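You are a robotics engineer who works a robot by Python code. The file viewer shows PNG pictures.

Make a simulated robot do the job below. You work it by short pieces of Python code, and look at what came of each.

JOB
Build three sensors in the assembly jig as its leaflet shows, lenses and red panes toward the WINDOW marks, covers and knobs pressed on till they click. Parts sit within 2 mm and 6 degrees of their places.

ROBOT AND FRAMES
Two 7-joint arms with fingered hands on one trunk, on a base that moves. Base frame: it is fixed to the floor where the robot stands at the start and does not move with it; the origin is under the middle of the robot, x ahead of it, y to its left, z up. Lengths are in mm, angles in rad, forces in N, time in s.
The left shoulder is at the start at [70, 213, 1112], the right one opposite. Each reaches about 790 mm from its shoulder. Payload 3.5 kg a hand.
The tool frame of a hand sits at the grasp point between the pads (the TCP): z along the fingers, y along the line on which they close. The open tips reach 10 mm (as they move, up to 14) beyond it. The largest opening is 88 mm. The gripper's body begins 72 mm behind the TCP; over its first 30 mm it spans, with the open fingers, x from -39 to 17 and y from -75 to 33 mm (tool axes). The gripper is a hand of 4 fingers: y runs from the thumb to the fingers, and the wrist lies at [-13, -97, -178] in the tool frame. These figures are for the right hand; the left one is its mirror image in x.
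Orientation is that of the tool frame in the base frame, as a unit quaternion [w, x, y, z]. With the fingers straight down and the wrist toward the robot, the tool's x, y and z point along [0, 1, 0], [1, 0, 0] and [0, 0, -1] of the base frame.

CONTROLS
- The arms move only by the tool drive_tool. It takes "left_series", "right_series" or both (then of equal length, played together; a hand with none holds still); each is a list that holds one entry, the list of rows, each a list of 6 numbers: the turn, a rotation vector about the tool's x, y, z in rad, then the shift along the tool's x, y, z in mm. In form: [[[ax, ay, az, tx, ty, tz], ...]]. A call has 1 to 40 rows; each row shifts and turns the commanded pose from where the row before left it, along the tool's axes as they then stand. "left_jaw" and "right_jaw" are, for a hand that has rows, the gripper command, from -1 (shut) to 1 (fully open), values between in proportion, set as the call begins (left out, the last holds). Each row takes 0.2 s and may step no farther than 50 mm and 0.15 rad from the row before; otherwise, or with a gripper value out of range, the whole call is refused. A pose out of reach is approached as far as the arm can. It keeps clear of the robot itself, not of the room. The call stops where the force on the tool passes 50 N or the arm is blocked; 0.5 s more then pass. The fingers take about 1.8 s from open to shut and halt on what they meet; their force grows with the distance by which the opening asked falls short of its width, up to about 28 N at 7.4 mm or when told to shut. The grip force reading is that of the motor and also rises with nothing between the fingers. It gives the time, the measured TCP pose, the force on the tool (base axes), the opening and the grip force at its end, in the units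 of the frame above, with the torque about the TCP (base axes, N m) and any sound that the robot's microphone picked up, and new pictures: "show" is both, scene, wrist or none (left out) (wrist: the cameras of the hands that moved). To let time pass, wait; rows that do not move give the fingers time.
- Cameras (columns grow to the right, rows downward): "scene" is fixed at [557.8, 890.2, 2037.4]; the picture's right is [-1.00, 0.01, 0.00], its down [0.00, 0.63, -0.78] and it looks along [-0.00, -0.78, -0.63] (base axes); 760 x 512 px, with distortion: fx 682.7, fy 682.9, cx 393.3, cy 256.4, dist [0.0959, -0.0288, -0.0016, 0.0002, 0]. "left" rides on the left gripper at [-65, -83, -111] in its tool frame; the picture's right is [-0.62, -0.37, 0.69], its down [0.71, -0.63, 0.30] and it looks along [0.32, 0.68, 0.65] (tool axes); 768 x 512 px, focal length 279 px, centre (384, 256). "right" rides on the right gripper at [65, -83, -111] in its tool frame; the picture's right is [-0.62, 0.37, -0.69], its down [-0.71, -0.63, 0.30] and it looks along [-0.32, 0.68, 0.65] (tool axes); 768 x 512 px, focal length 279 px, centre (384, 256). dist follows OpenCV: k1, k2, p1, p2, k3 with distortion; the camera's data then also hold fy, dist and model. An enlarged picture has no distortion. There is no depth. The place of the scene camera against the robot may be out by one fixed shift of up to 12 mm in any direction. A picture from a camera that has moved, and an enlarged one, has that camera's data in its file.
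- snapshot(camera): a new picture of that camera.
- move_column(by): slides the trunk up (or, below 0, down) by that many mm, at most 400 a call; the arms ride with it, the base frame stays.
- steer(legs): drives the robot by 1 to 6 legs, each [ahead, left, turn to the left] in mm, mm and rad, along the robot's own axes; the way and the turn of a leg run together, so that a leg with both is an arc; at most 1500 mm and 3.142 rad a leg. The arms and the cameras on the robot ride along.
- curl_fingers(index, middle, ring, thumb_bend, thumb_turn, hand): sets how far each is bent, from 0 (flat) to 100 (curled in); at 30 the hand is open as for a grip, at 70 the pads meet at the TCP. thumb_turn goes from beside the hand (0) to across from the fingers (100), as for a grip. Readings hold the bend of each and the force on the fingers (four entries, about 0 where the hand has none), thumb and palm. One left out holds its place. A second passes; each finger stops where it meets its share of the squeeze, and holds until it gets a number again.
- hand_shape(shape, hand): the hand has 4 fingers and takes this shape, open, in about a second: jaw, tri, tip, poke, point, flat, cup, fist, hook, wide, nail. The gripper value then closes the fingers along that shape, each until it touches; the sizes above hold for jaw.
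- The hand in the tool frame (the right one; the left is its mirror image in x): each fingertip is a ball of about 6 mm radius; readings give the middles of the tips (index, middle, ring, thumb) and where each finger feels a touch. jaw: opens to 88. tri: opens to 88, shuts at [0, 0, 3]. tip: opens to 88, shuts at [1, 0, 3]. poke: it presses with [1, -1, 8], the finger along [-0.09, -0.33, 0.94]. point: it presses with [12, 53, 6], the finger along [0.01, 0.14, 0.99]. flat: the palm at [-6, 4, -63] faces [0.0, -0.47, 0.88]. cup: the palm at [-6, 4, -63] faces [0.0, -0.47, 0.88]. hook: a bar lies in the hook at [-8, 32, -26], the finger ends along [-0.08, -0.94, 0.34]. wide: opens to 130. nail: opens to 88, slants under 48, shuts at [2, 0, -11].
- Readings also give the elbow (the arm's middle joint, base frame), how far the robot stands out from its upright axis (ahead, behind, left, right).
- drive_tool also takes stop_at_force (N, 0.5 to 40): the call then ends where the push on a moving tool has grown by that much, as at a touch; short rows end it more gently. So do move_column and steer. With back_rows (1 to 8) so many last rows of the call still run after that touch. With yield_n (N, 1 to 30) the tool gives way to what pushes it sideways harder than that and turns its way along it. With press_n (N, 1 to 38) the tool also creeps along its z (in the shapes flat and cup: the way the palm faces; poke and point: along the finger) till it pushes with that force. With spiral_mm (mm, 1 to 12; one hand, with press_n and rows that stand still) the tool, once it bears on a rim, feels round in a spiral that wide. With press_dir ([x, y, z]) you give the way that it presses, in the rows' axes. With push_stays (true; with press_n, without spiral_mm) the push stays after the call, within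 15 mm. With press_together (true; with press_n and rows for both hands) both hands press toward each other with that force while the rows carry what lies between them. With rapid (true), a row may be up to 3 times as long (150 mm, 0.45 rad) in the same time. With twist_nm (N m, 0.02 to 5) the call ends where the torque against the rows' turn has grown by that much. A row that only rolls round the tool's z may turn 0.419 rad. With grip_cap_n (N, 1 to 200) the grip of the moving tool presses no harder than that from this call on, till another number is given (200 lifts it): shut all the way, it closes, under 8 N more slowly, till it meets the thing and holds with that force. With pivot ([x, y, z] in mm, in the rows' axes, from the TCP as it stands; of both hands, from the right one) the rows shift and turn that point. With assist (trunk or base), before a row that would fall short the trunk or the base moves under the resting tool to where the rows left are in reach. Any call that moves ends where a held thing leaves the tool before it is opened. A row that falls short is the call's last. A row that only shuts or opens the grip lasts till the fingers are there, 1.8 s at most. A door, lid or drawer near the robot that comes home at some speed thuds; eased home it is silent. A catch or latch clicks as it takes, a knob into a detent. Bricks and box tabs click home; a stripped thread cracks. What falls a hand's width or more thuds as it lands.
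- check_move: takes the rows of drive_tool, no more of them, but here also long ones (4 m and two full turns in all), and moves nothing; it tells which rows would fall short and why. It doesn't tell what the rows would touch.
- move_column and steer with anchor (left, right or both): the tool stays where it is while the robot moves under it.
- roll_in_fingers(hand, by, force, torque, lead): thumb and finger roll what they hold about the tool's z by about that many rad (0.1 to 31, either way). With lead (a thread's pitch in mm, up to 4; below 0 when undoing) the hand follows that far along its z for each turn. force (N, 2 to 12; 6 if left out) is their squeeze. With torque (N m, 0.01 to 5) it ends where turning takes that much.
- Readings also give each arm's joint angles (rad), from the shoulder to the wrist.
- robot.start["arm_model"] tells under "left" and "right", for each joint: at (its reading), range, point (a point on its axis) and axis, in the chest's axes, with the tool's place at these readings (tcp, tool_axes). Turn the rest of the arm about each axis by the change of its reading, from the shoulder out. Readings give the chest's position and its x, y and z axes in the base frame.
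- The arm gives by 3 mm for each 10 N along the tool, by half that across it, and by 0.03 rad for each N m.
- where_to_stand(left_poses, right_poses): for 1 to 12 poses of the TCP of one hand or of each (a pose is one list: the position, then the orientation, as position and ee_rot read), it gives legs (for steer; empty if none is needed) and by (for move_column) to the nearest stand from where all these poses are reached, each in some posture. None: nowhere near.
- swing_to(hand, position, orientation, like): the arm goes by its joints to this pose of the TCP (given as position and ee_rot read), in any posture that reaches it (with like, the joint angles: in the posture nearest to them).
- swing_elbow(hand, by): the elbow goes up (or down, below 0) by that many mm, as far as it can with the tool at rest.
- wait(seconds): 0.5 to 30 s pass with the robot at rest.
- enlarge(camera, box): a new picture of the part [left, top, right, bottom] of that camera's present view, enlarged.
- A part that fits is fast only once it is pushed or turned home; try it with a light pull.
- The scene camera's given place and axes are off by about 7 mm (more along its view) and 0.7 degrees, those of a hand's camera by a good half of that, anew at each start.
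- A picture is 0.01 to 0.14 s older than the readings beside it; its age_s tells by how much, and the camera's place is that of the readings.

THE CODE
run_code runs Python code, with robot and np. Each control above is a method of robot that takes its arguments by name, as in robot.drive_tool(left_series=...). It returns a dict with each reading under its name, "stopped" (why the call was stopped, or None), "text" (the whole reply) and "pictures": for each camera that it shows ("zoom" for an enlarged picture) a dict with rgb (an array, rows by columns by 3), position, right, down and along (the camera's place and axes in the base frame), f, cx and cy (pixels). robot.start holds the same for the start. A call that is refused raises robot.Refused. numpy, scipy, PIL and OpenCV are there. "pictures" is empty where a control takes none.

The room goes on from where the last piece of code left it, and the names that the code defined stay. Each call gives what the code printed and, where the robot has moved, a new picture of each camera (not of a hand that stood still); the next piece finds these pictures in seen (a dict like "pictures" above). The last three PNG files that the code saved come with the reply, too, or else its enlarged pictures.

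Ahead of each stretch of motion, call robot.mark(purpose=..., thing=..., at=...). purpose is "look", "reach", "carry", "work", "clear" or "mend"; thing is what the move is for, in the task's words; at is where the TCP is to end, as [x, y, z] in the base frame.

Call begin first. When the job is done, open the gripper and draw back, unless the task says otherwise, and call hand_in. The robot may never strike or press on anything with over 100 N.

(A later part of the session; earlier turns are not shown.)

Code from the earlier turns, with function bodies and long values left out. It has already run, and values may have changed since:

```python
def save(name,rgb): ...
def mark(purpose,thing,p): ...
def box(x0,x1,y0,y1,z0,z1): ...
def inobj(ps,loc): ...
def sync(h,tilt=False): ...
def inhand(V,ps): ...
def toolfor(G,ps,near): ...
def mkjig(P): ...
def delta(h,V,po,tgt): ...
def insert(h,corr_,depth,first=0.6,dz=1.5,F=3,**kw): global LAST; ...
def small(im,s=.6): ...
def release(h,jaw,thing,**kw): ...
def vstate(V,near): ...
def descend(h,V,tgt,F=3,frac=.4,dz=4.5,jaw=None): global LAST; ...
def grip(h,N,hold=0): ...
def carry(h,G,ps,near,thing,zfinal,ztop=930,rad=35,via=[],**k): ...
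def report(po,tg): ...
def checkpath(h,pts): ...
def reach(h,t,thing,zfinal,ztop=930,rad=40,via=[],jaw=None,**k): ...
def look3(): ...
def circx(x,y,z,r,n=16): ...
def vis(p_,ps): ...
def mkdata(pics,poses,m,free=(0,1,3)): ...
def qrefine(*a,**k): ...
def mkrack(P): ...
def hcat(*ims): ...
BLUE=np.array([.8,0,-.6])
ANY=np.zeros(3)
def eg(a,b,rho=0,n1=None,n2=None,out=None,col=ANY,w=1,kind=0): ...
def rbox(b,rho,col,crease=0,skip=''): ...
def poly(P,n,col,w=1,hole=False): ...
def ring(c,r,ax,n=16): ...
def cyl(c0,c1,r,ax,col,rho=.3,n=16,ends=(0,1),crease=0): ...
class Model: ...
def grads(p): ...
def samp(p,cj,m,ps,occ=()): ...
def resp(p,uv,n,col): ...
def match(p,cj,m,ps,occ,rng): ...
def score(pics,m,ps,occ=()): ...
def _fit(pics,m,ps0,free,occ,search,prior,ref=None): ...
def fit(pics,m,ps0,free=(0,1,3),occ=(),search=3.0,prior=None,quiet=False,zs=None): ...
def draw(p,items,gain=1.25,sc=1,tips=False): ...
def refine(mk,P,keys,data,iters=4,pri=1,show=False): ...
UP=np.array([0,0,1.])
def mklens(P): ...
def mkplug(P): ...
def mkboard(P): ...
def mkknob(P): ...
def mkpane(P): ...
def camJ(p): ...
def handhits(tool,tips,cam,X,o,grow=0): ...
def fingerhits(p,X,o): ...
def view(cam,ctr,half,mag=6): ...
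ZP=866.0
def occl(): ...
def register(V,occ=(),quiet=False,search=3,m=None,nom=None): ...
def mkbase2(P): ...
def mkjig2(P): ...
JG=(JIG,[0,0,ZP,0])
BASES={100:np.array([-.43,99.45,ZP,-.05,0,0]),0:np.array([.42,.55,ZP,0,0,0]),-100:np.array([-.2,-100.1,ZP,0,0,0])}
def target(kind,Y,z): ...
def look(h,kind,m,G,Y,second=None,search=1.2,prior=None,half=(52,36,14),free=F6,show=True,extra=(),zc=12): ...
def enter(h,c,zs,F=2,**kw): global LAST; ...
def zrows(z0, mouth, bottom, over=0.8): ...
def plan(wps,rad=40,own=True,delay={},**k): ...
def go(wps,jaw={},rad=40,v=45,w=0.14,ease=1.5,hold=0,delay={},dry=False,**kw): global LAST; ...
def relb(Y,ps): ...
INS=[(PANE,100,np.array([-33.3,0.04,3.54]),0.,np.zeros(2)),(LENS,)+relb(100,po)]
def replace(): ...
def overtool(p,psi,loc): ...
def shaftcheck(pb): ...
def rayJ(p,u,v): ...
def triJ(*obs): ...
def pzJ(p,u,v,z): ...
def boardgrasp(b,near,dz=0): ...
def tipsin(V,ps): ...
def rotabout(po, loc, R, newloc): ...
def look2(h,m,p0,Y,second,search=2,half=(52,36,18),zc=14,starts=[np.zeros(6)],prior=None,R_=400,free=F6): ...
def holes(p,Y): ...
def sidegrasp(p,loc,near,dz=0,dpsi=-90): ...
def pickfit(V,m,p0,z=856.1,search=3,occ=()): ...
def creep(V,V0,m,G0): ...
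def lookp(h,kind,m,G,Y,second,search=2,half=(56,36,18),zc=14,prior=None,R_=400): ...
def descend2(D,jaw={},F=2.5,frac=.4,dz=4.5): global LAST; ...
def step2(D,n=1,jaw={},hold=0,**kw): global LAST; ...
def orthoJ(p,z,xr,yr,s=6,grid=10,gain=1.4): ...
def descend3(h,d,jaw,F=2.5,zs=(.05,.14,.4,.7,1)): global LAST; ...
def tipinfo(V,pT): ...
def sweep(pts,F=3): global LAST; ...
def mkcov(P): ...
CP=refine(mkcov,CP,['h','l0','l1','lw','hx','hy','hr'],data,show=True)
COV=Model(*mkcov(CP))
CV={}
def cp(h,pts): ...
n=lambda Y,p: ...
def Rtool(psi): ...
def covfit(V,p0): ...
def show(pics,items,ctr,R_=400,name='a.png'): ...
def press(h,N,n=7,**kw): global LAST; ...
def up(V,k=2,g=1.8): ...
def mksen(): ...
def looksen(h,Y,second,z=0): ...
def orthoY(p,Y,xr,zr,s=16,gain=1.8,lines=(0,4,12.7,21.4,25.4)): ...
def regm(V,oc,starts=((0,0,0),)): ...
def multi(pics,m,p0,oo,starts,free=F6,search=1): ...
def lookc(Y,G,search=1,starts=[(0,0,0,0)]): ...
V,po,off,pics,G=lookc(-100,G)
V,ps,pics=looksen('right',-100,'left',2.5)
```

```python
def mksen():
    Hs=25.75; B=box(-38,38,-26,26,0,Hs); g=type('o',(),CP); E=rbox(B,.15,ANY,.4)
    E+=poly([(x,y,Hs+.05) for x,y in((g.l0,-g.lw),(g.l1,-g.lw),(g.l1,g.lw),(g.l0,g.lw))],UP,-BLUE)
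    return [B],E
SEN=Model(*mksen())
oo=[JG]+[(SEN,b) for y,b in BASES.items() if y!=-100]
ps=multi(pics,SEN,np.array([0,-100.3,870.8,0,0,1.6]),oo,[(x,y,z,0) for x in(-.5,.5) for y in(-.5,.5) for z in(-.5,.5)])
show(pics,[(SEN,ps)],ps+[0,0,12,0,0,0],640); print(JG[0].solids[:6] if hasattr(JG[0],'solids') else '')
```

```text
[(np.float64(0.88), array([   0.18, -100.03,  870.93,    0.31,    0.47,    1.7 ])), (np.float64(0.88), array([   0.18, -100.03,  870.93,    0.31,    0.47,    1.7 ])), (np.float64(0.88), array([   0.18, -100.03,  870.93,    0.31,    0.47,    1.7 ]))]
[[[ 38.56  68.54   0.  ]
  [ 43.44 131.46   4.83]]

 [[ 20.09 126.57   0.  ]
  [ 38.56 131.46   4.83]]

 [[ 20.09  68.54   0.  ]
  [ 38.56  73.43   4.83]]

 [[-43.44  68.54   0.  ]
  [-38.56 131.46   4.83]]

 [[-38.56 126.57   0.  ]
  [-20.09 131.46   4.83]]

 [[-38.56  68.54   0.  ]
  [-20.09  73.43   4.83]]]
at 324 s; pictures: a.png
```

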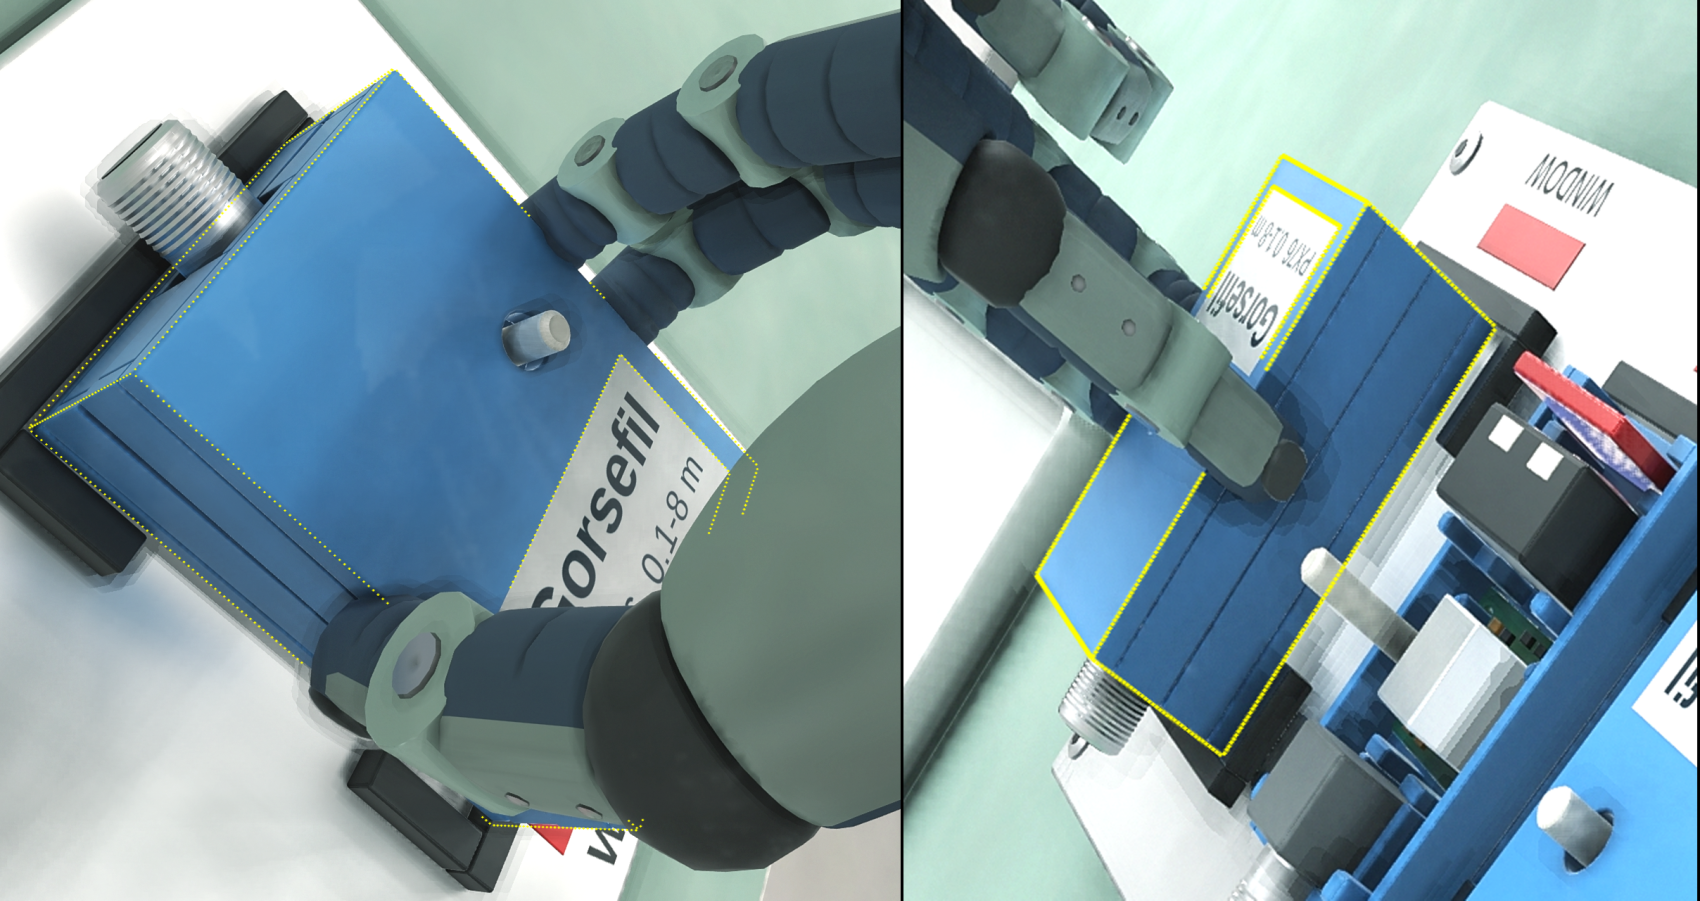

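```python
r=enter('right',[0,0,0,-.2],[.8,1.6,2.4,3.4,4.4,5.4,6.1],F=4)
V,ps,pics=looksen('right',-100,'left',0)
save('b.png',orthoY(pics[1],ps[1]+26,(-45,45),(-3,33),s=12))
```

```text
right t=326.4 at [  -3.45 -100.08  889.93  -89.16    0.36    0.22] err [ 1.05 -0.21 -5.15 -0.18 -0.19  0.02] F [ 0.24 -1.63  2.7 ] gap 40.4 grip 23.9 ff [13.1, 12.3, 0.0, 0.0, 23.3, 0.0]
STOPPED stopped in row 7 (right hand): the force on t
fit [  0.44 -99.82 866.14  -0.27   0.15   0.15] score [0.85 0.85 0.85]
at 326 s; pictures: scene, right, a.png, b.png
```

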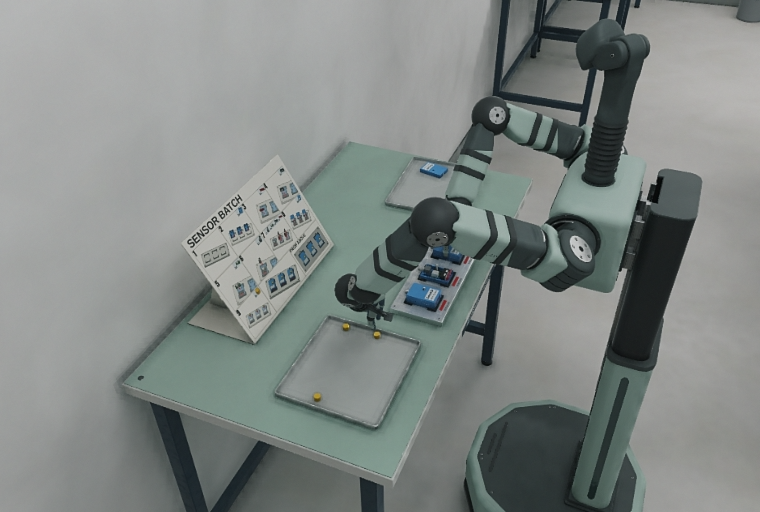

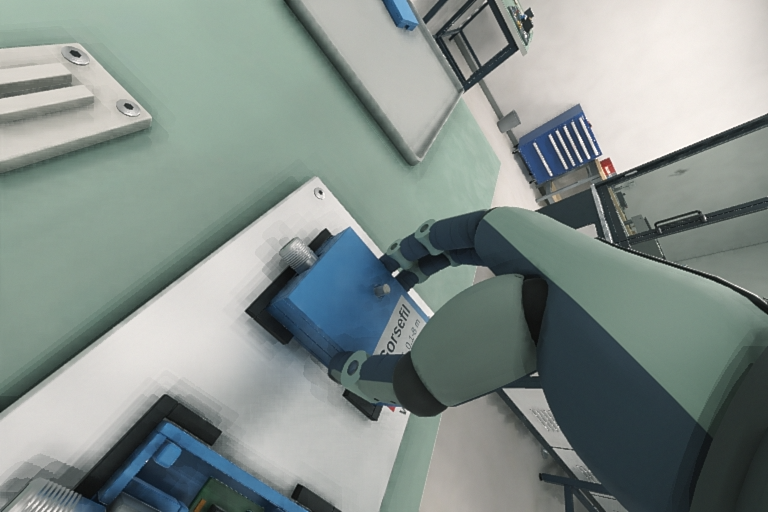

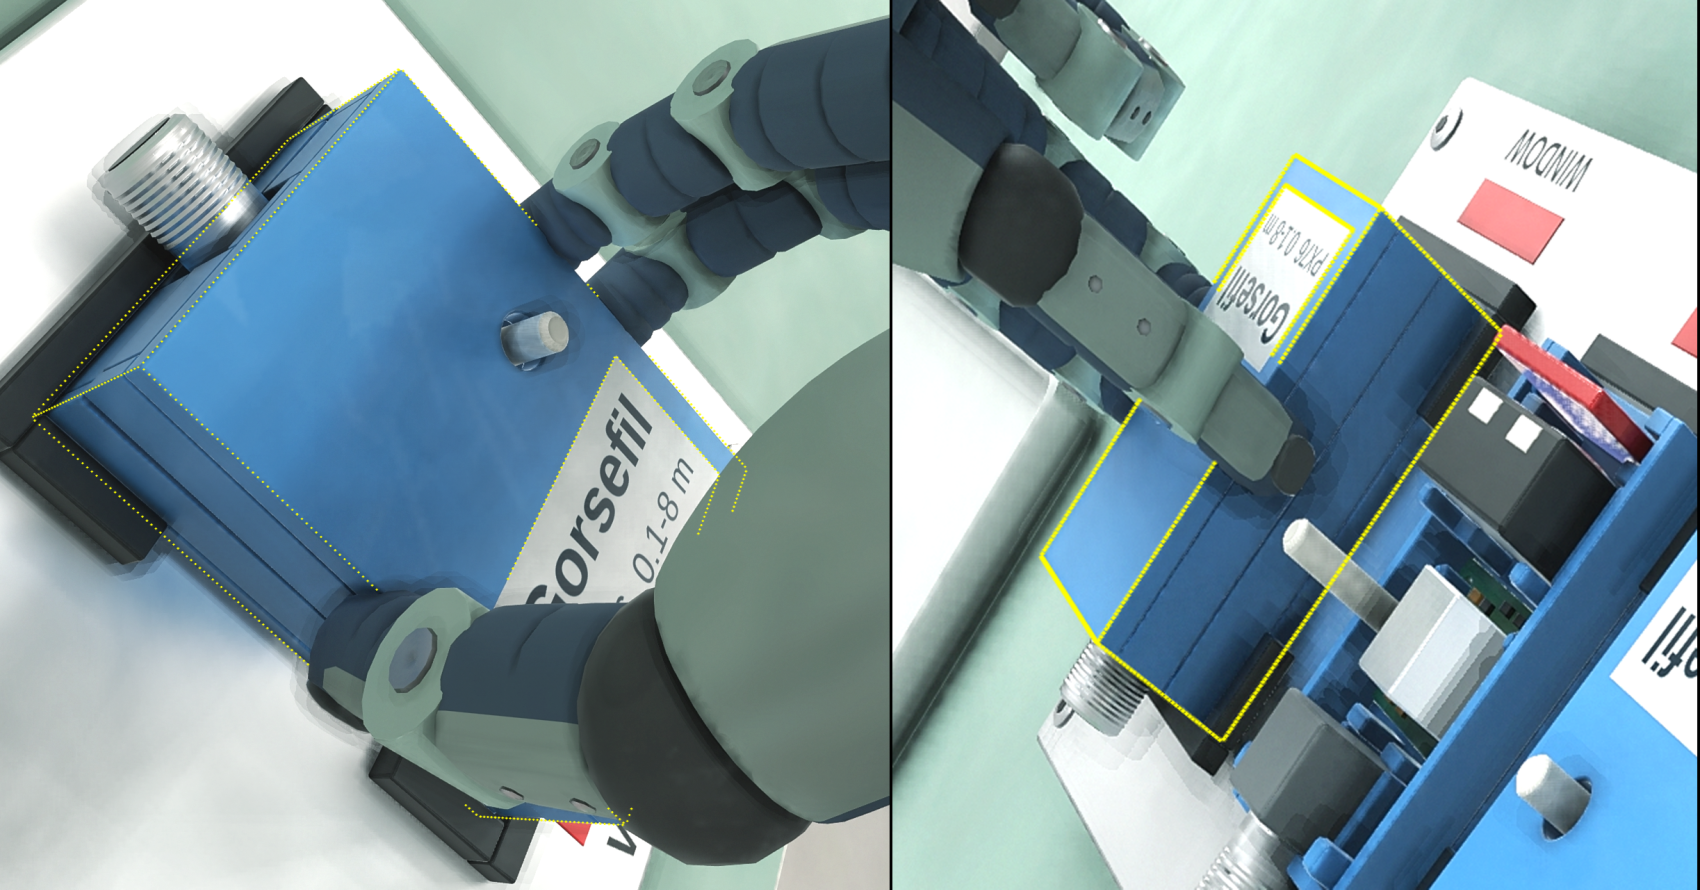

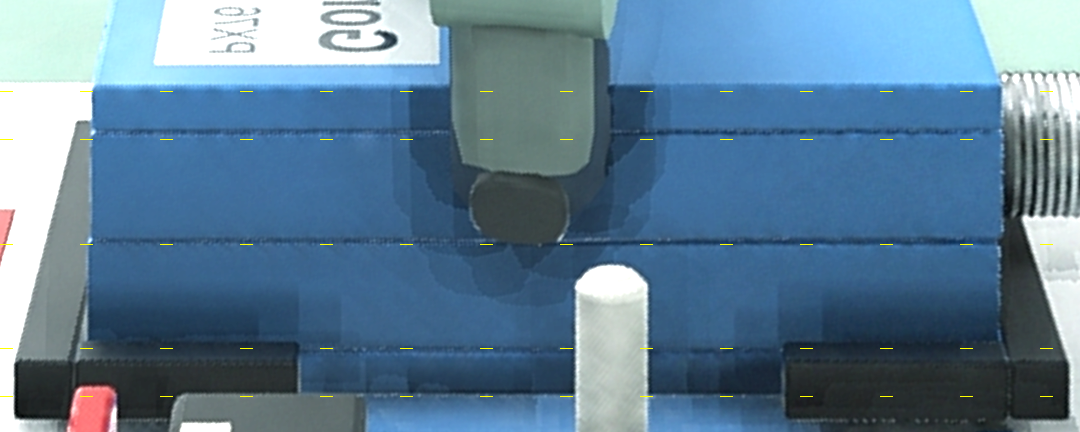

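```python
release('right',62,'cover',hold=2,grip_cap_n=12)
V,ps,pics=looksen('right',-100,'left',0)
assert abs(ps[2]-ZP)<.7
BASES[-100]=np.r_[ps[:2],ZP,ps[3],0,0]; INS.append((COV,-100,np.array([0,0,12.9]),0,np.zeros(2))); replace()
g2=sidegrasp(CV['C2'],[0,0,11],-100,dpsi=90); print(g2)
sync('right',True)
reach('right',g2+[0,0,22,0,0,0],'cover',g2[2],ztop=930,rad=25,hold=1)
V=view('right',CV['C2'][:3]+[0,0,6],(48,42,12),6); pf=covfit(V,fit([V],COV,CV['C2'],free=(0,1,3),search=4)); print(tipsin(V,pf),vstate(V,-100),inhand(V,pf)[0])
save('a.png',draw(V,[(COV,pf)],1.2,tips=True)[::2,::2])
```

```text
right t=328.2 at [ -3.84 -99.78 889.75 -89.05   0.51   0.19] err [ 0.66  0.09 -5.33 -0.06 -0.04 -0.01] F [ 0.52 -0.22 -0.1 ] gap 60.9 grip 0.1 ff [0.1, 0.0, 0.0, 0.0, 0.0, 0.0]
fit [   0.48 -100.02  866.04   -0.29    0.08    0.22] score [0.85 0.85 0.85]
[ 190.48 -512.83  866.3  -100.13    0.      0.  ]
right t=331.4 at [ 190.64 -515.39  886.25 -100.42    0.14    0.04] err [ 0.16 -2.55 -2.05 -0.29  0.14  0.04] F [-0.38  0.39  0.1 ] gap 60.9 grip 0.1 ff [0.0, 0.1, 0.1, 0.0, 0.0, 0.0]
fit [ 189.58 -511.88  855.3   169.35    0.      0.  ] score [0.73]
covfit [ 189.28 -512.38  854.37  169.98   -0.24    0.41] [0.7  0.82 0.81 0.82 0.82]
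[[ -8.9   38.95  27.5 ]
 [  4.99  39.64  29.49]
 [ 18.47  -4.24  78.3 ]
 [ -2.75 -35.4   30.21]] [ 190.64 -515.39  886.25 -100.42    0.14    0.04] [-1.9  -2.63 31.89]
at 331 s; pictures: scene, right, a.png
```

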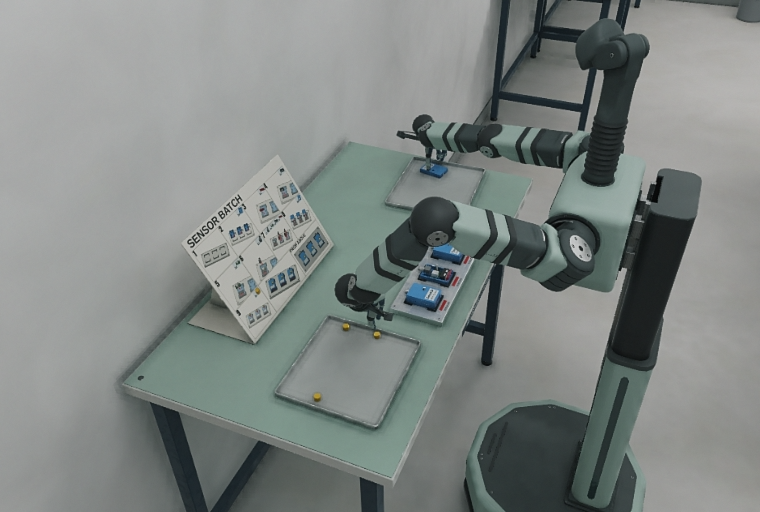

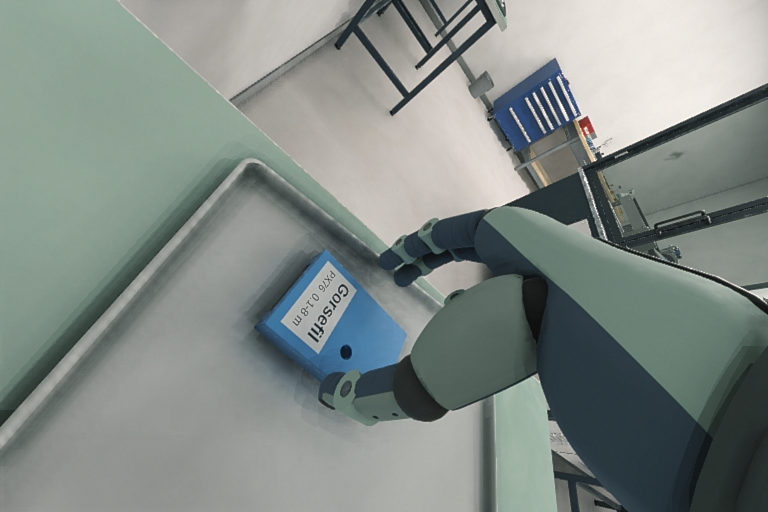

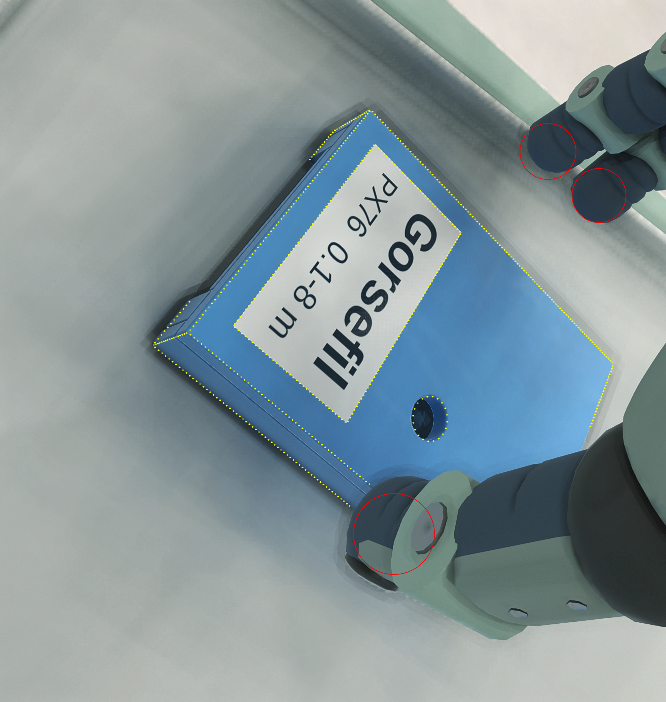

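```python
Vw=view('right',[190,-550,860],(60,40,10),6)
save('a.png',np.vstack([orthoJ(Vw,854.4,(150,240),(-600,-500),s=6,gain=1.2),orthoJ(Vw,864.6,(150,240),(-600,-500),s=6,gain=1.2)]))
print([inobj(pf,[x,y,0])[:2] for x in(-14,14) for y in (26,44)])
```

```text
[array([ 198.54, -540.42]), array([ 195.41, -558.15]), array([ 170.97, -535.55]), array([ 167.84, -553.27])]
at 331 s; pictures: a.png
```

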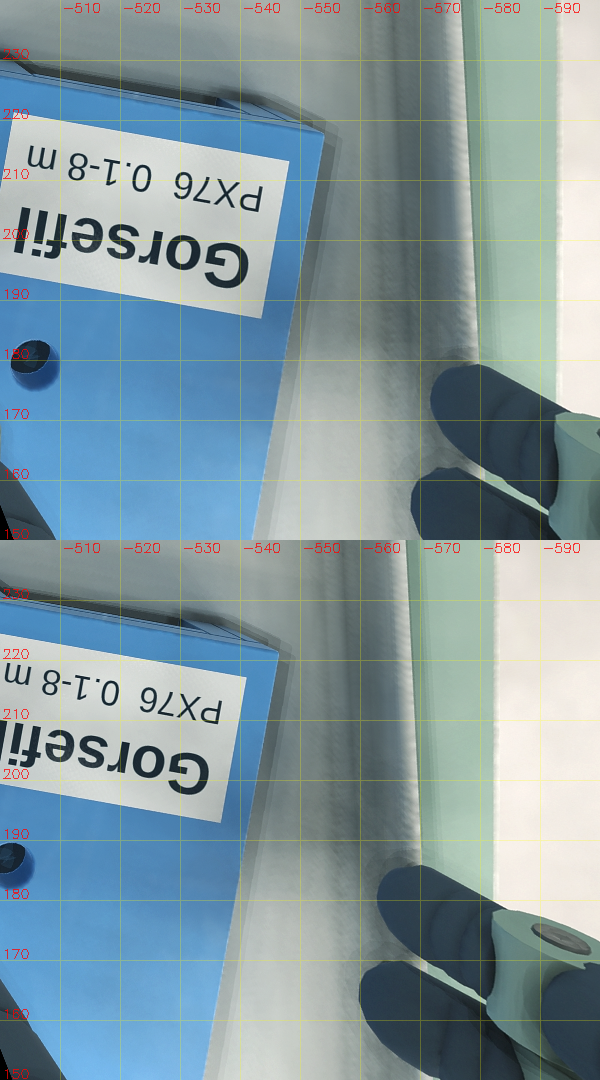

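```python
descend3('right',np.array([-1.2,2.5,-21.3,.3,0,0]),57.5,zs=(.12,.35,.6,.82,1))
V=view('right',pf[:3]+[0,0,6],(48,42,12),6); pf=covfit(V,pf); print(tipsin(V,pf),inhand(V,pf)[0])
save('a.png',draw(V,[(COV,pf)],1.2,tips=True)[::2,::2])
```

```text
right t=333.0 at [ 189.65 -513.31  864.61 -100.02    0.12    0.01] err [ 0.37 -2.98 -2.39 -0.19  0.12  0.01] F [-0.67  0.59 -0.3 ] gap 58.4 grip 0.1 ff [0.0, 0.0, 0.0, 0.0, 0.1, 0.0]
None
covfit [ 189.1  -512.95  853.47  169.84   -0.27    0.18] [0.68 0.83 0.83 0.83 0.61]
[[ -8.12  35.29   8.11]
 [  6.28  35.02   8.46]
 [ 20.13  -6.47  57.49]
 [ -0.05 -34.79   7.95]] [-0.61 -0.23 11.15]
at 333 s; pictures: scene, right, a.png
```

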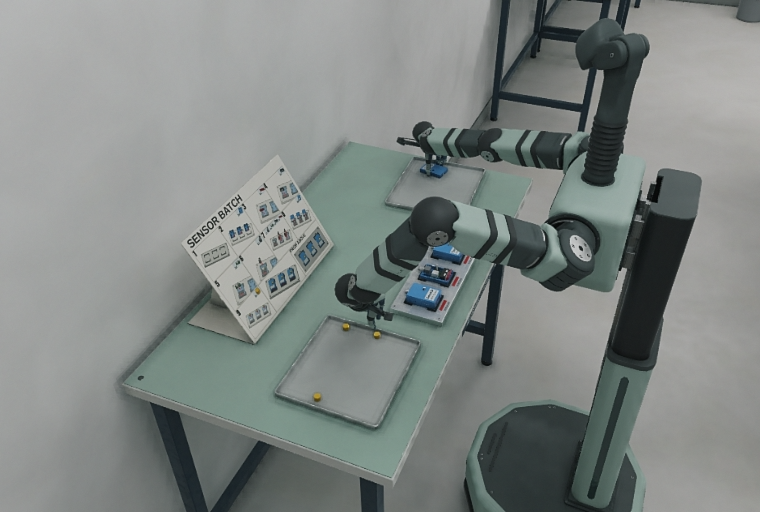

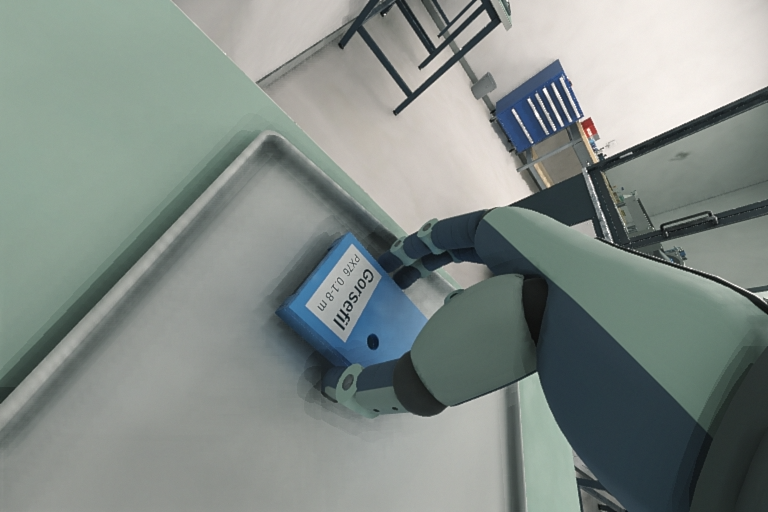

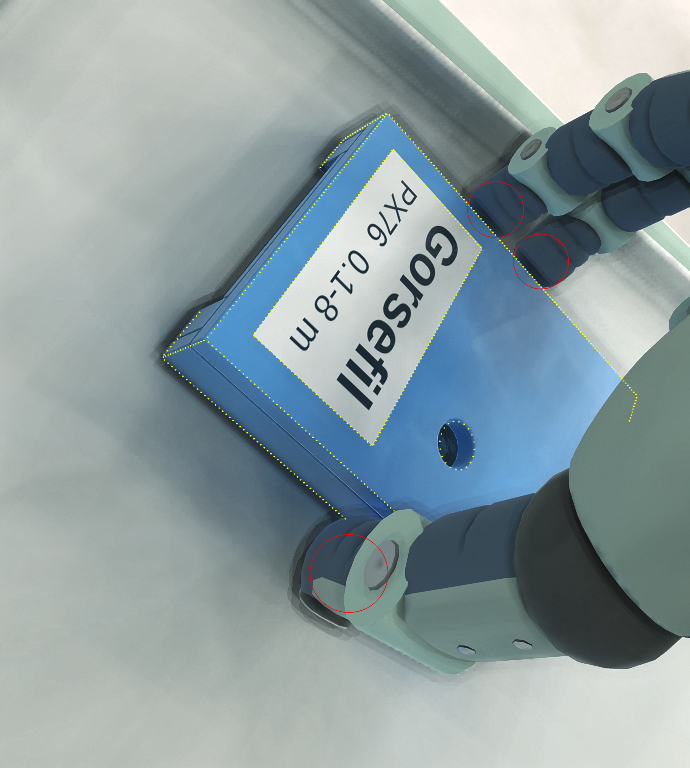

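```python
r=step2({'right':[0,.6,0]},jaw={'right':0},hold=4,grip_cap_n=12)
assert 43<r['right_finger_gap']<49 and min(r['right_finger forces'][:2])>3.5
GC=(np.array([-.7,1.3,11.3]),Rtool(90).T@np.eye(3))
tg=target('cover',0,27)+[-1.5,.5,0,0,0,0]; print(tg)
carry('right',GC,tg,90,'cover',ZP+12.7,ztop=938,rad=22,hold=2)
V,po,off,pics,G=lookc(0,GC,search=2,starts=[(0,0,0,0),(1,0,0,0),(-1,0,0,0)])
```

```text
right t=335.3 at [ 190.94 -511.66  867.55 -100.      0.07    0.05] err [ 1.66 -1.93  0.55 -0.17  0.07  0.05] F [-0.29 -0.34 -0.7 ] gap 45.4 grip 12.2 ff [5.8, 6.2, 0.0, 0.1, 12.3, 0.0]
   [[7.3, 29.1, 2.6], [-8.0, 28.4, 2.8], [-21.7, -4.1, -54.7], [-0.1, -31.3, 2.0]] [[7.0, 25.5, 3.3], [-7.3, 25.0, 2.9], None, [0.2, -27.3, 3.2]]
[ -1.03   0.72 893.    -0.14   0.     0.  ]
right t=341.1 at [ -6.02   2.15 903.1   89.8   -0.04   0.23] err [-4.29  2.72 -1.2  -0.06 -0.04  0.23] F [ 0.3  -0.74 -0.5 ] gap 44.9 grip 11.9 ff [5.5, 5.8, 0.1, 0.0, 11.1, 0.0]
[(np.float64(0.96), array([ -3.45,   2.07, 891.4 ,  -0.48,  -0.25,   1.14])), (np.float64(0.96), array([ -3.45,   2.07, 891.4 ,  -0.48,  -0.25,   1.14])), (np.float64(0.96), array([ -3.45,   2.07, 891.4 ,  -0.48,  -0.25,   1.14]))]
[(np.float64(1.02), array([ -3.38,   2.02, 891.5 ,  -0.59,  -0.36,   0.7 ]))]
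  base [  0.44   0.31 866.    -0.07]
   OFF [-3.81  1.71 25.5 ] yaw -0.52 tilt [-0.36  0.7 ]
   right cover [ -3.45   2.07 891.4   -0.48  -0.25   1.14] base [ 0.5   0.36 -0.05] rel [-3.95  1.71 -0.43]
   left cover [ -3.44   1.98 891.5   -0.62  -0.36   0.7 ] base [ 0.32 -0.01 -0.09] rel [-3.75  1.99 -0.54]
   inhand [-0.64  0.53 11.55]
at 341 s; pictures: scene, right, a.png
```

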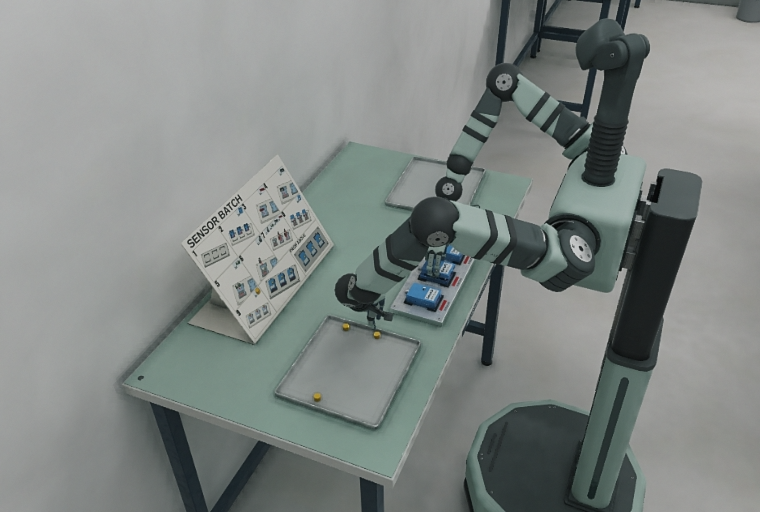

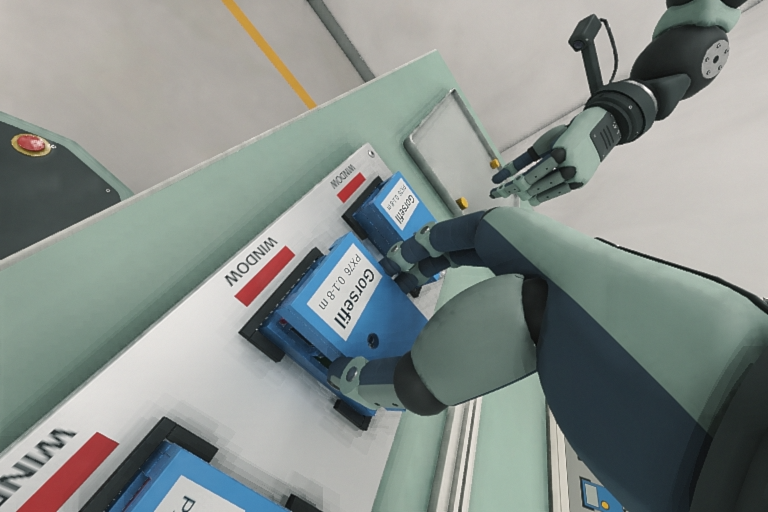

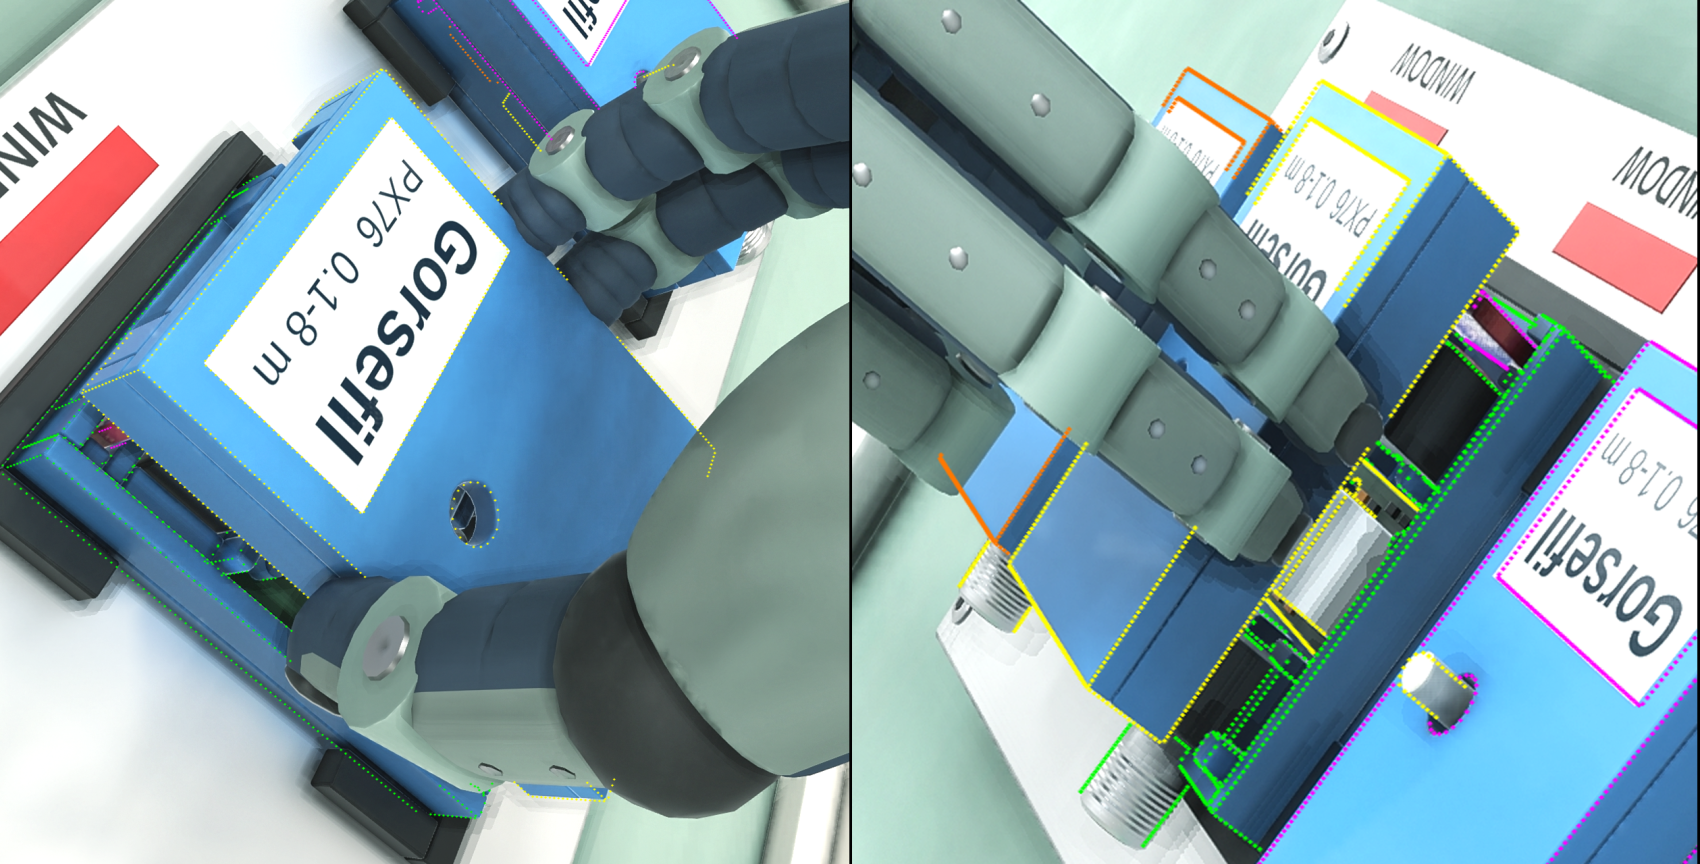

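```python
enter('right',[2.5,-1.1,0,.45,.3,-.8],[.3,1,1.3,1.3])
V,po,off,pics,G=lookc(0,G)
```

```text
right t=342.1 at [ -1.11   0.86 903.18  90.33   0.13  -0.58] err [-1.87  2.54  0.18  0.02 -0.17  0.22] F [ 0.04 -0.09 -0.1 ] gap 44.9 grip 11.9 ff [5.6, 5.8, 0.1, 0.1, 11.3, 0.1]
[(np.float64(0.95), array([  0.96,   0.17, 890.75,   0.01,  -0.45,   0.25]))]
[(np.float64(1.01), array([  1.07,   0.12, 890.82,  -0.14,  -0.58,  -0.22]))]
  base [  0.49   0.33 866.    -0.09]
   OFF [ 0.58 -0.21 24.82] yaw -0.05 tilt [-0.58 -0.22]
   right cover [  0.96   0.17 890.75   0.01  -0.45   0.25] base [ 0.52  0.38 -0.04] rel [ 0.44 -0.21  0.05]
   left cover [  1.04   0.09 890.82  -0.15  -0.58  -0.22] base [ 0.3   0.09 -0.22] rel [0.73 0.   0.07]
   inhand [-0.62  0.53 11.54]
at 342 s; pictures: scene, right, a.png
```

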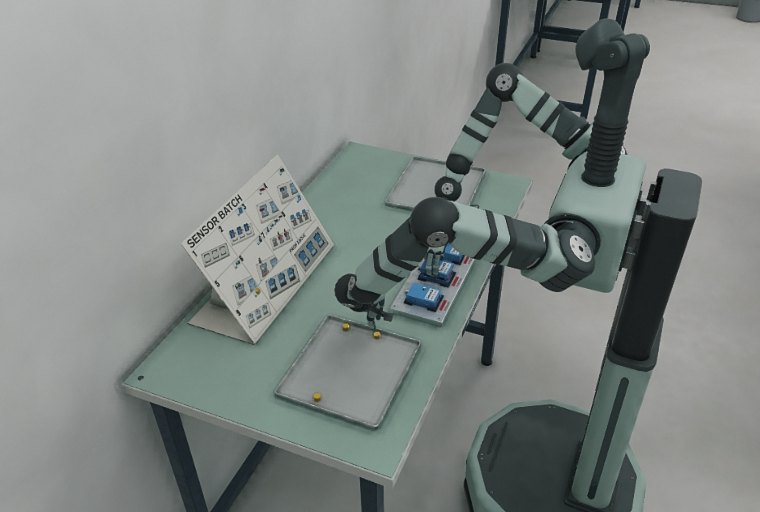

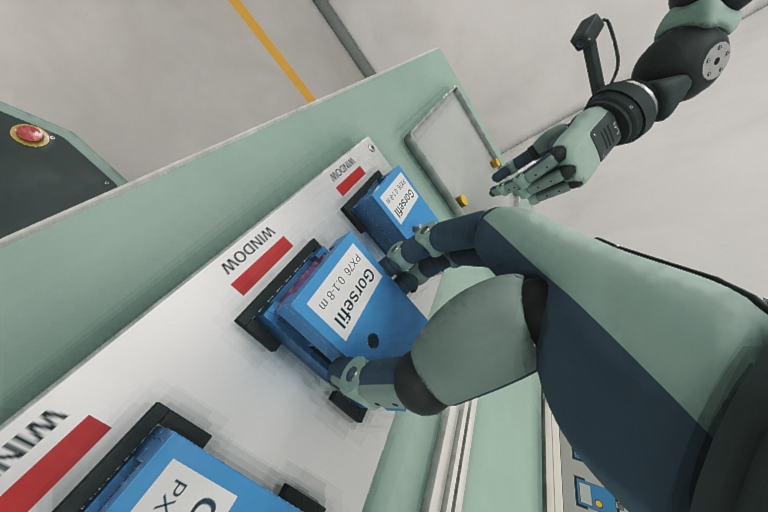

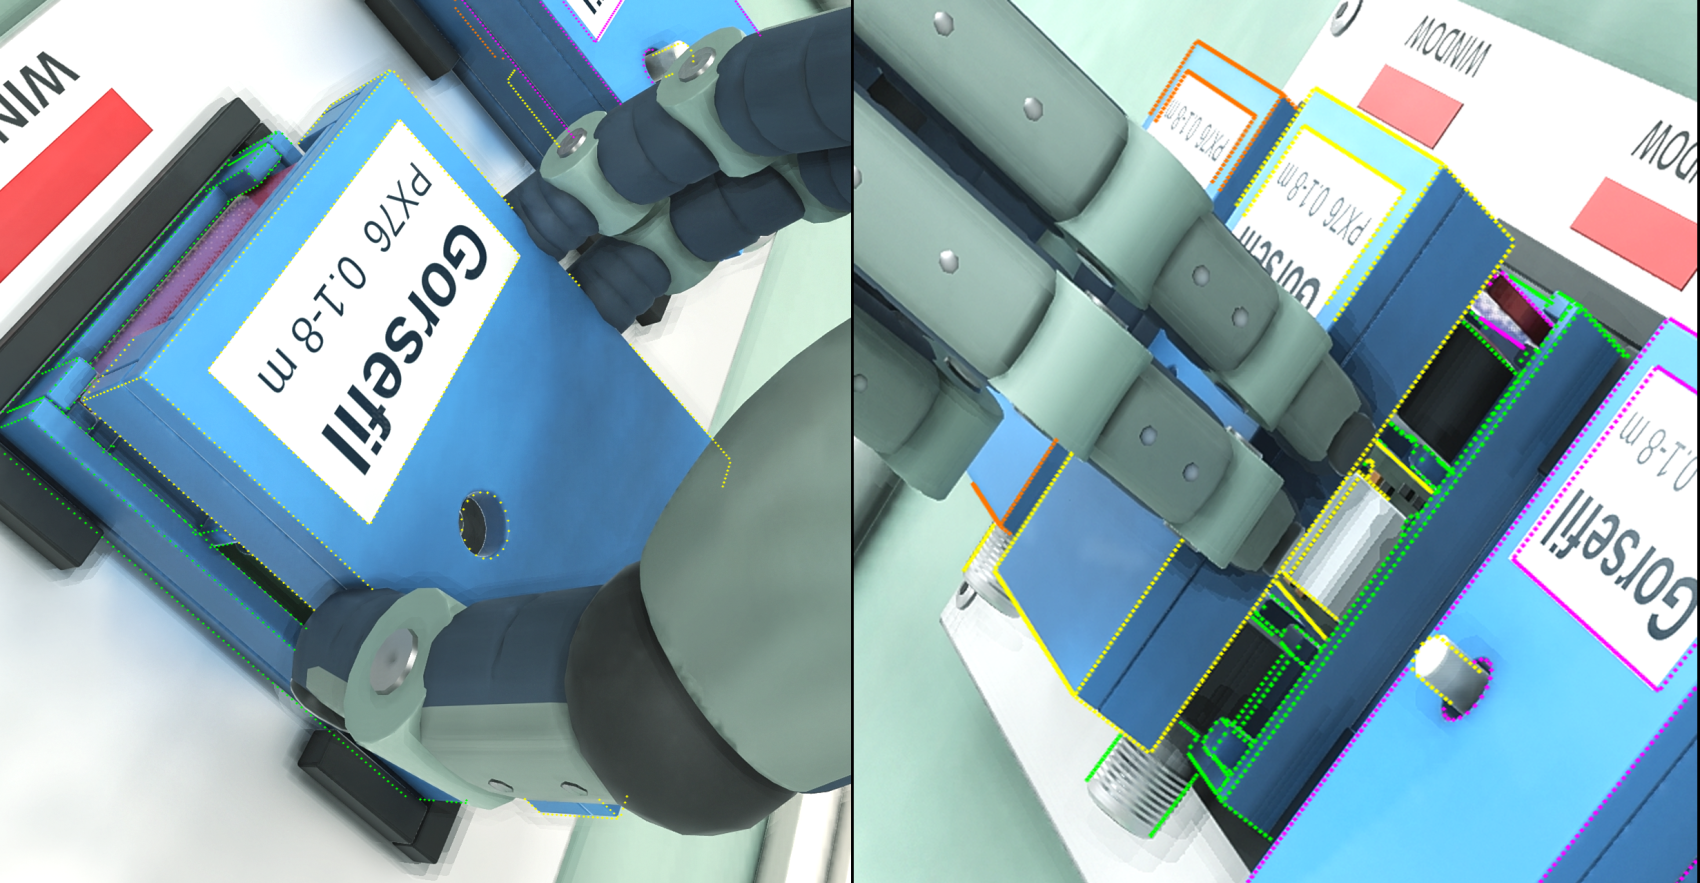

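```python
enter('right',[-.7,.1,0,0,.2,0],[0,.8,1.7,2.7,3.8,5.2,6.6,6.6])
V,po,off,pics,G=lookc(0,G)
```

```text
right t=343.9 at [ -2.59  -1.25 896.01  90.24   0.24  -0.66] err [-2.65  0.33 -0.39 -0.06 -0.26  0.14] F [0.42 0.28 0.2 ] gap 45.2 grip 11.8 ff [5.3, 5.7, 0.0, 0.0, 11.1, 0.1]
[(np.float64(0.96), array([  0.38,  -0.78, 884.68,   0.78,  -0.36,   0.22]))]
[(np.float64(1.01), array([  0.48,  -0.85, 884.78,   0.61,  -0.47,  -0.24]))]
  base [  0.42   0.17 866.    -0.17]
   OFF [ 0.06 -1.02 18.78] yaw 0.78 tilt [-0.47 -0.24]
   right cover [  0.38  -0.78 884.68   0.78  -0.36   0.22] base [ 0.48  0.41 -0.02] rel [-0.1 -1.2  0.8]
   left cover [  0.45  -0.87 884.78   0.58  -0.47  -0.24] base [ 0.33 -0.04 -0.12] rel [ 0.12 -0.83  0.71]
   inhand [-1.04  0.51 11.62]
at 344 s; pictures: scene, right, a.png
```

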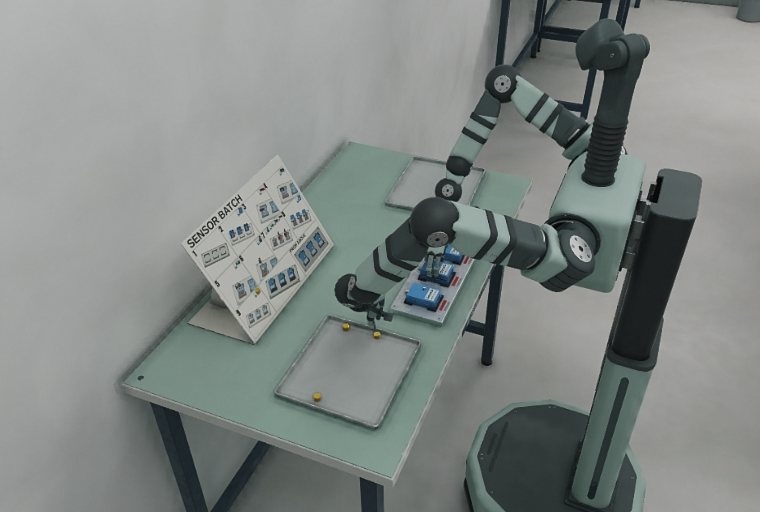

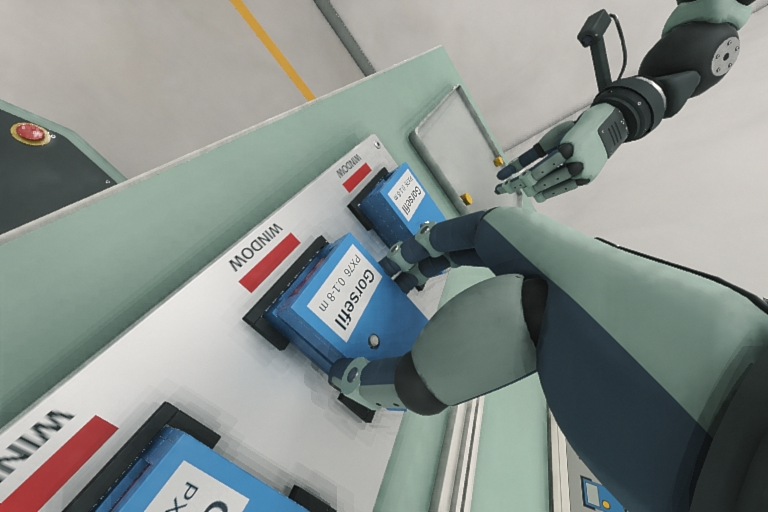

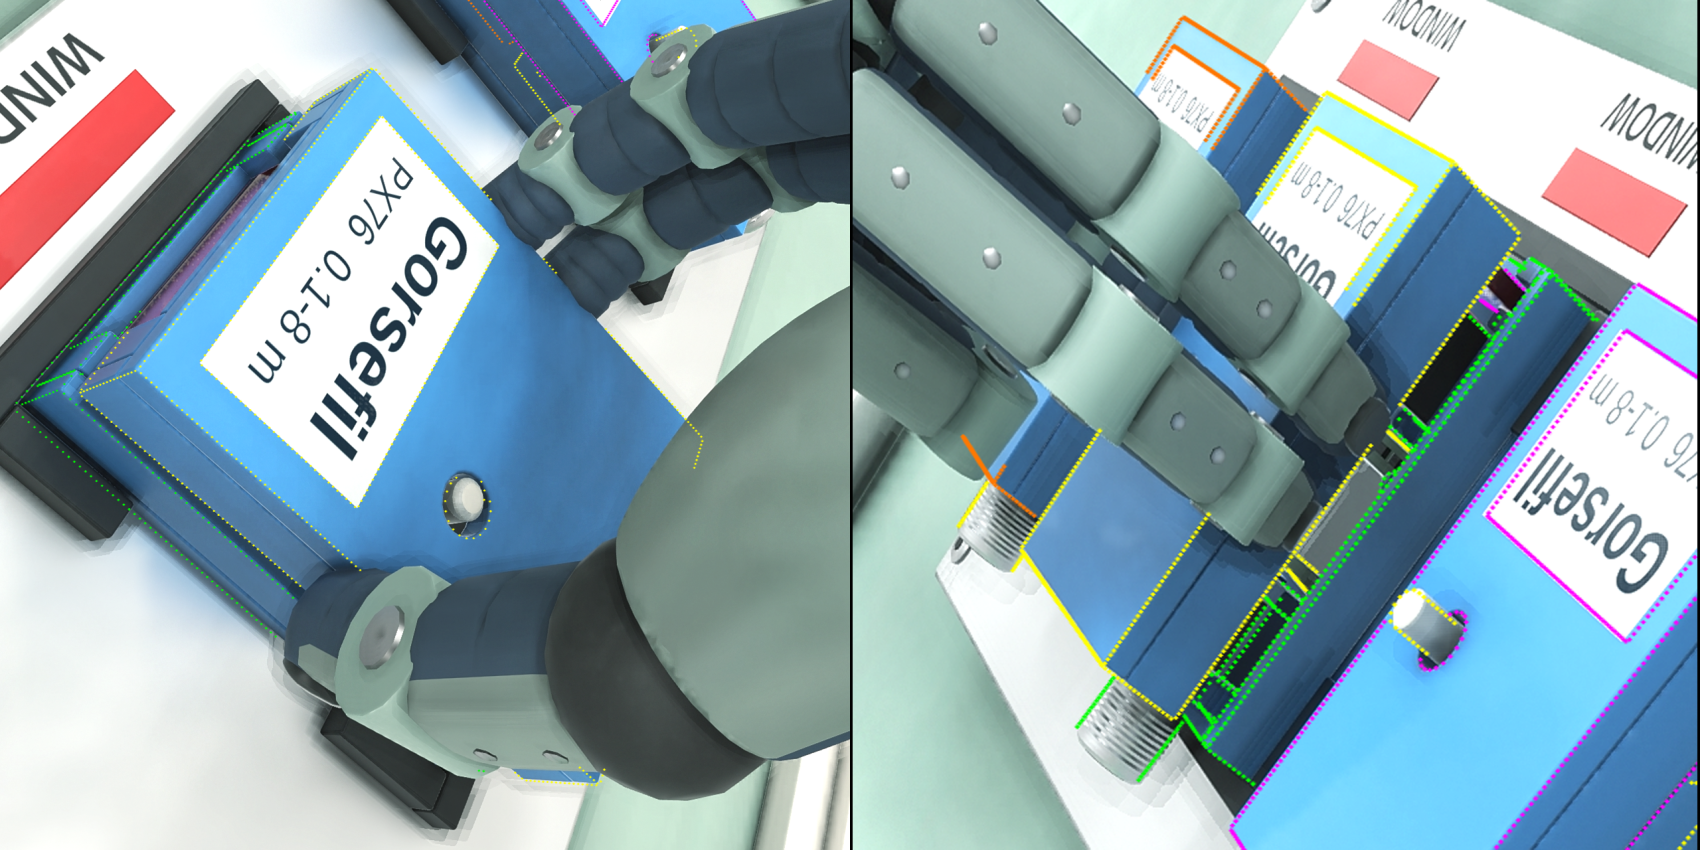

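```python
enter('right',[-.05,.85,0,-.55,.1,0],[.2,.8,1.4,1.4])
V,po,off,pics,G=lookc(0,G)
```

```text
right t=344.9 at [ -0.     0.43 894.11  89.73   0.71  -0.72] err [-0.02  1.16 -0.89 -0.03  0.11  0.08] F [-0.24 -0.21 -0.4 ] gap 45.2 grip 11.8 ff [5.4, 5.9, 0.0, 0.0, 11.1, 0.0]
[(np.float64(0.93), array([  0.94,   0.29, 882.59,   0.29,  -0.91,   0.13]))]
[(np.float64(1.0), array([  1.04,   0.23, 882.66,   0.06,  -0.94,  -0.32]))]
  base [  0.39   0.09 866.    -0.13]
   OFF [ 0.65  0.14 16.66] yaw 0.2 tilt [-0.94 -0.32]
   right cover [  0.94   0.29 882.59   0.29  -0.91   0.13] base [0.6  0.72 0.04] rel [ 0.35 -0.43  0.26]
   left cover [  1.     0.26 882.66  -0.07  -0.94  -0.32] base [ 0.42 -0.07  0.23] rel [ 0.58  0.32 -0.3 ]
   inhand [-1.04  0.5  11.61]
at 345 s; pictures: scene, a.png
```

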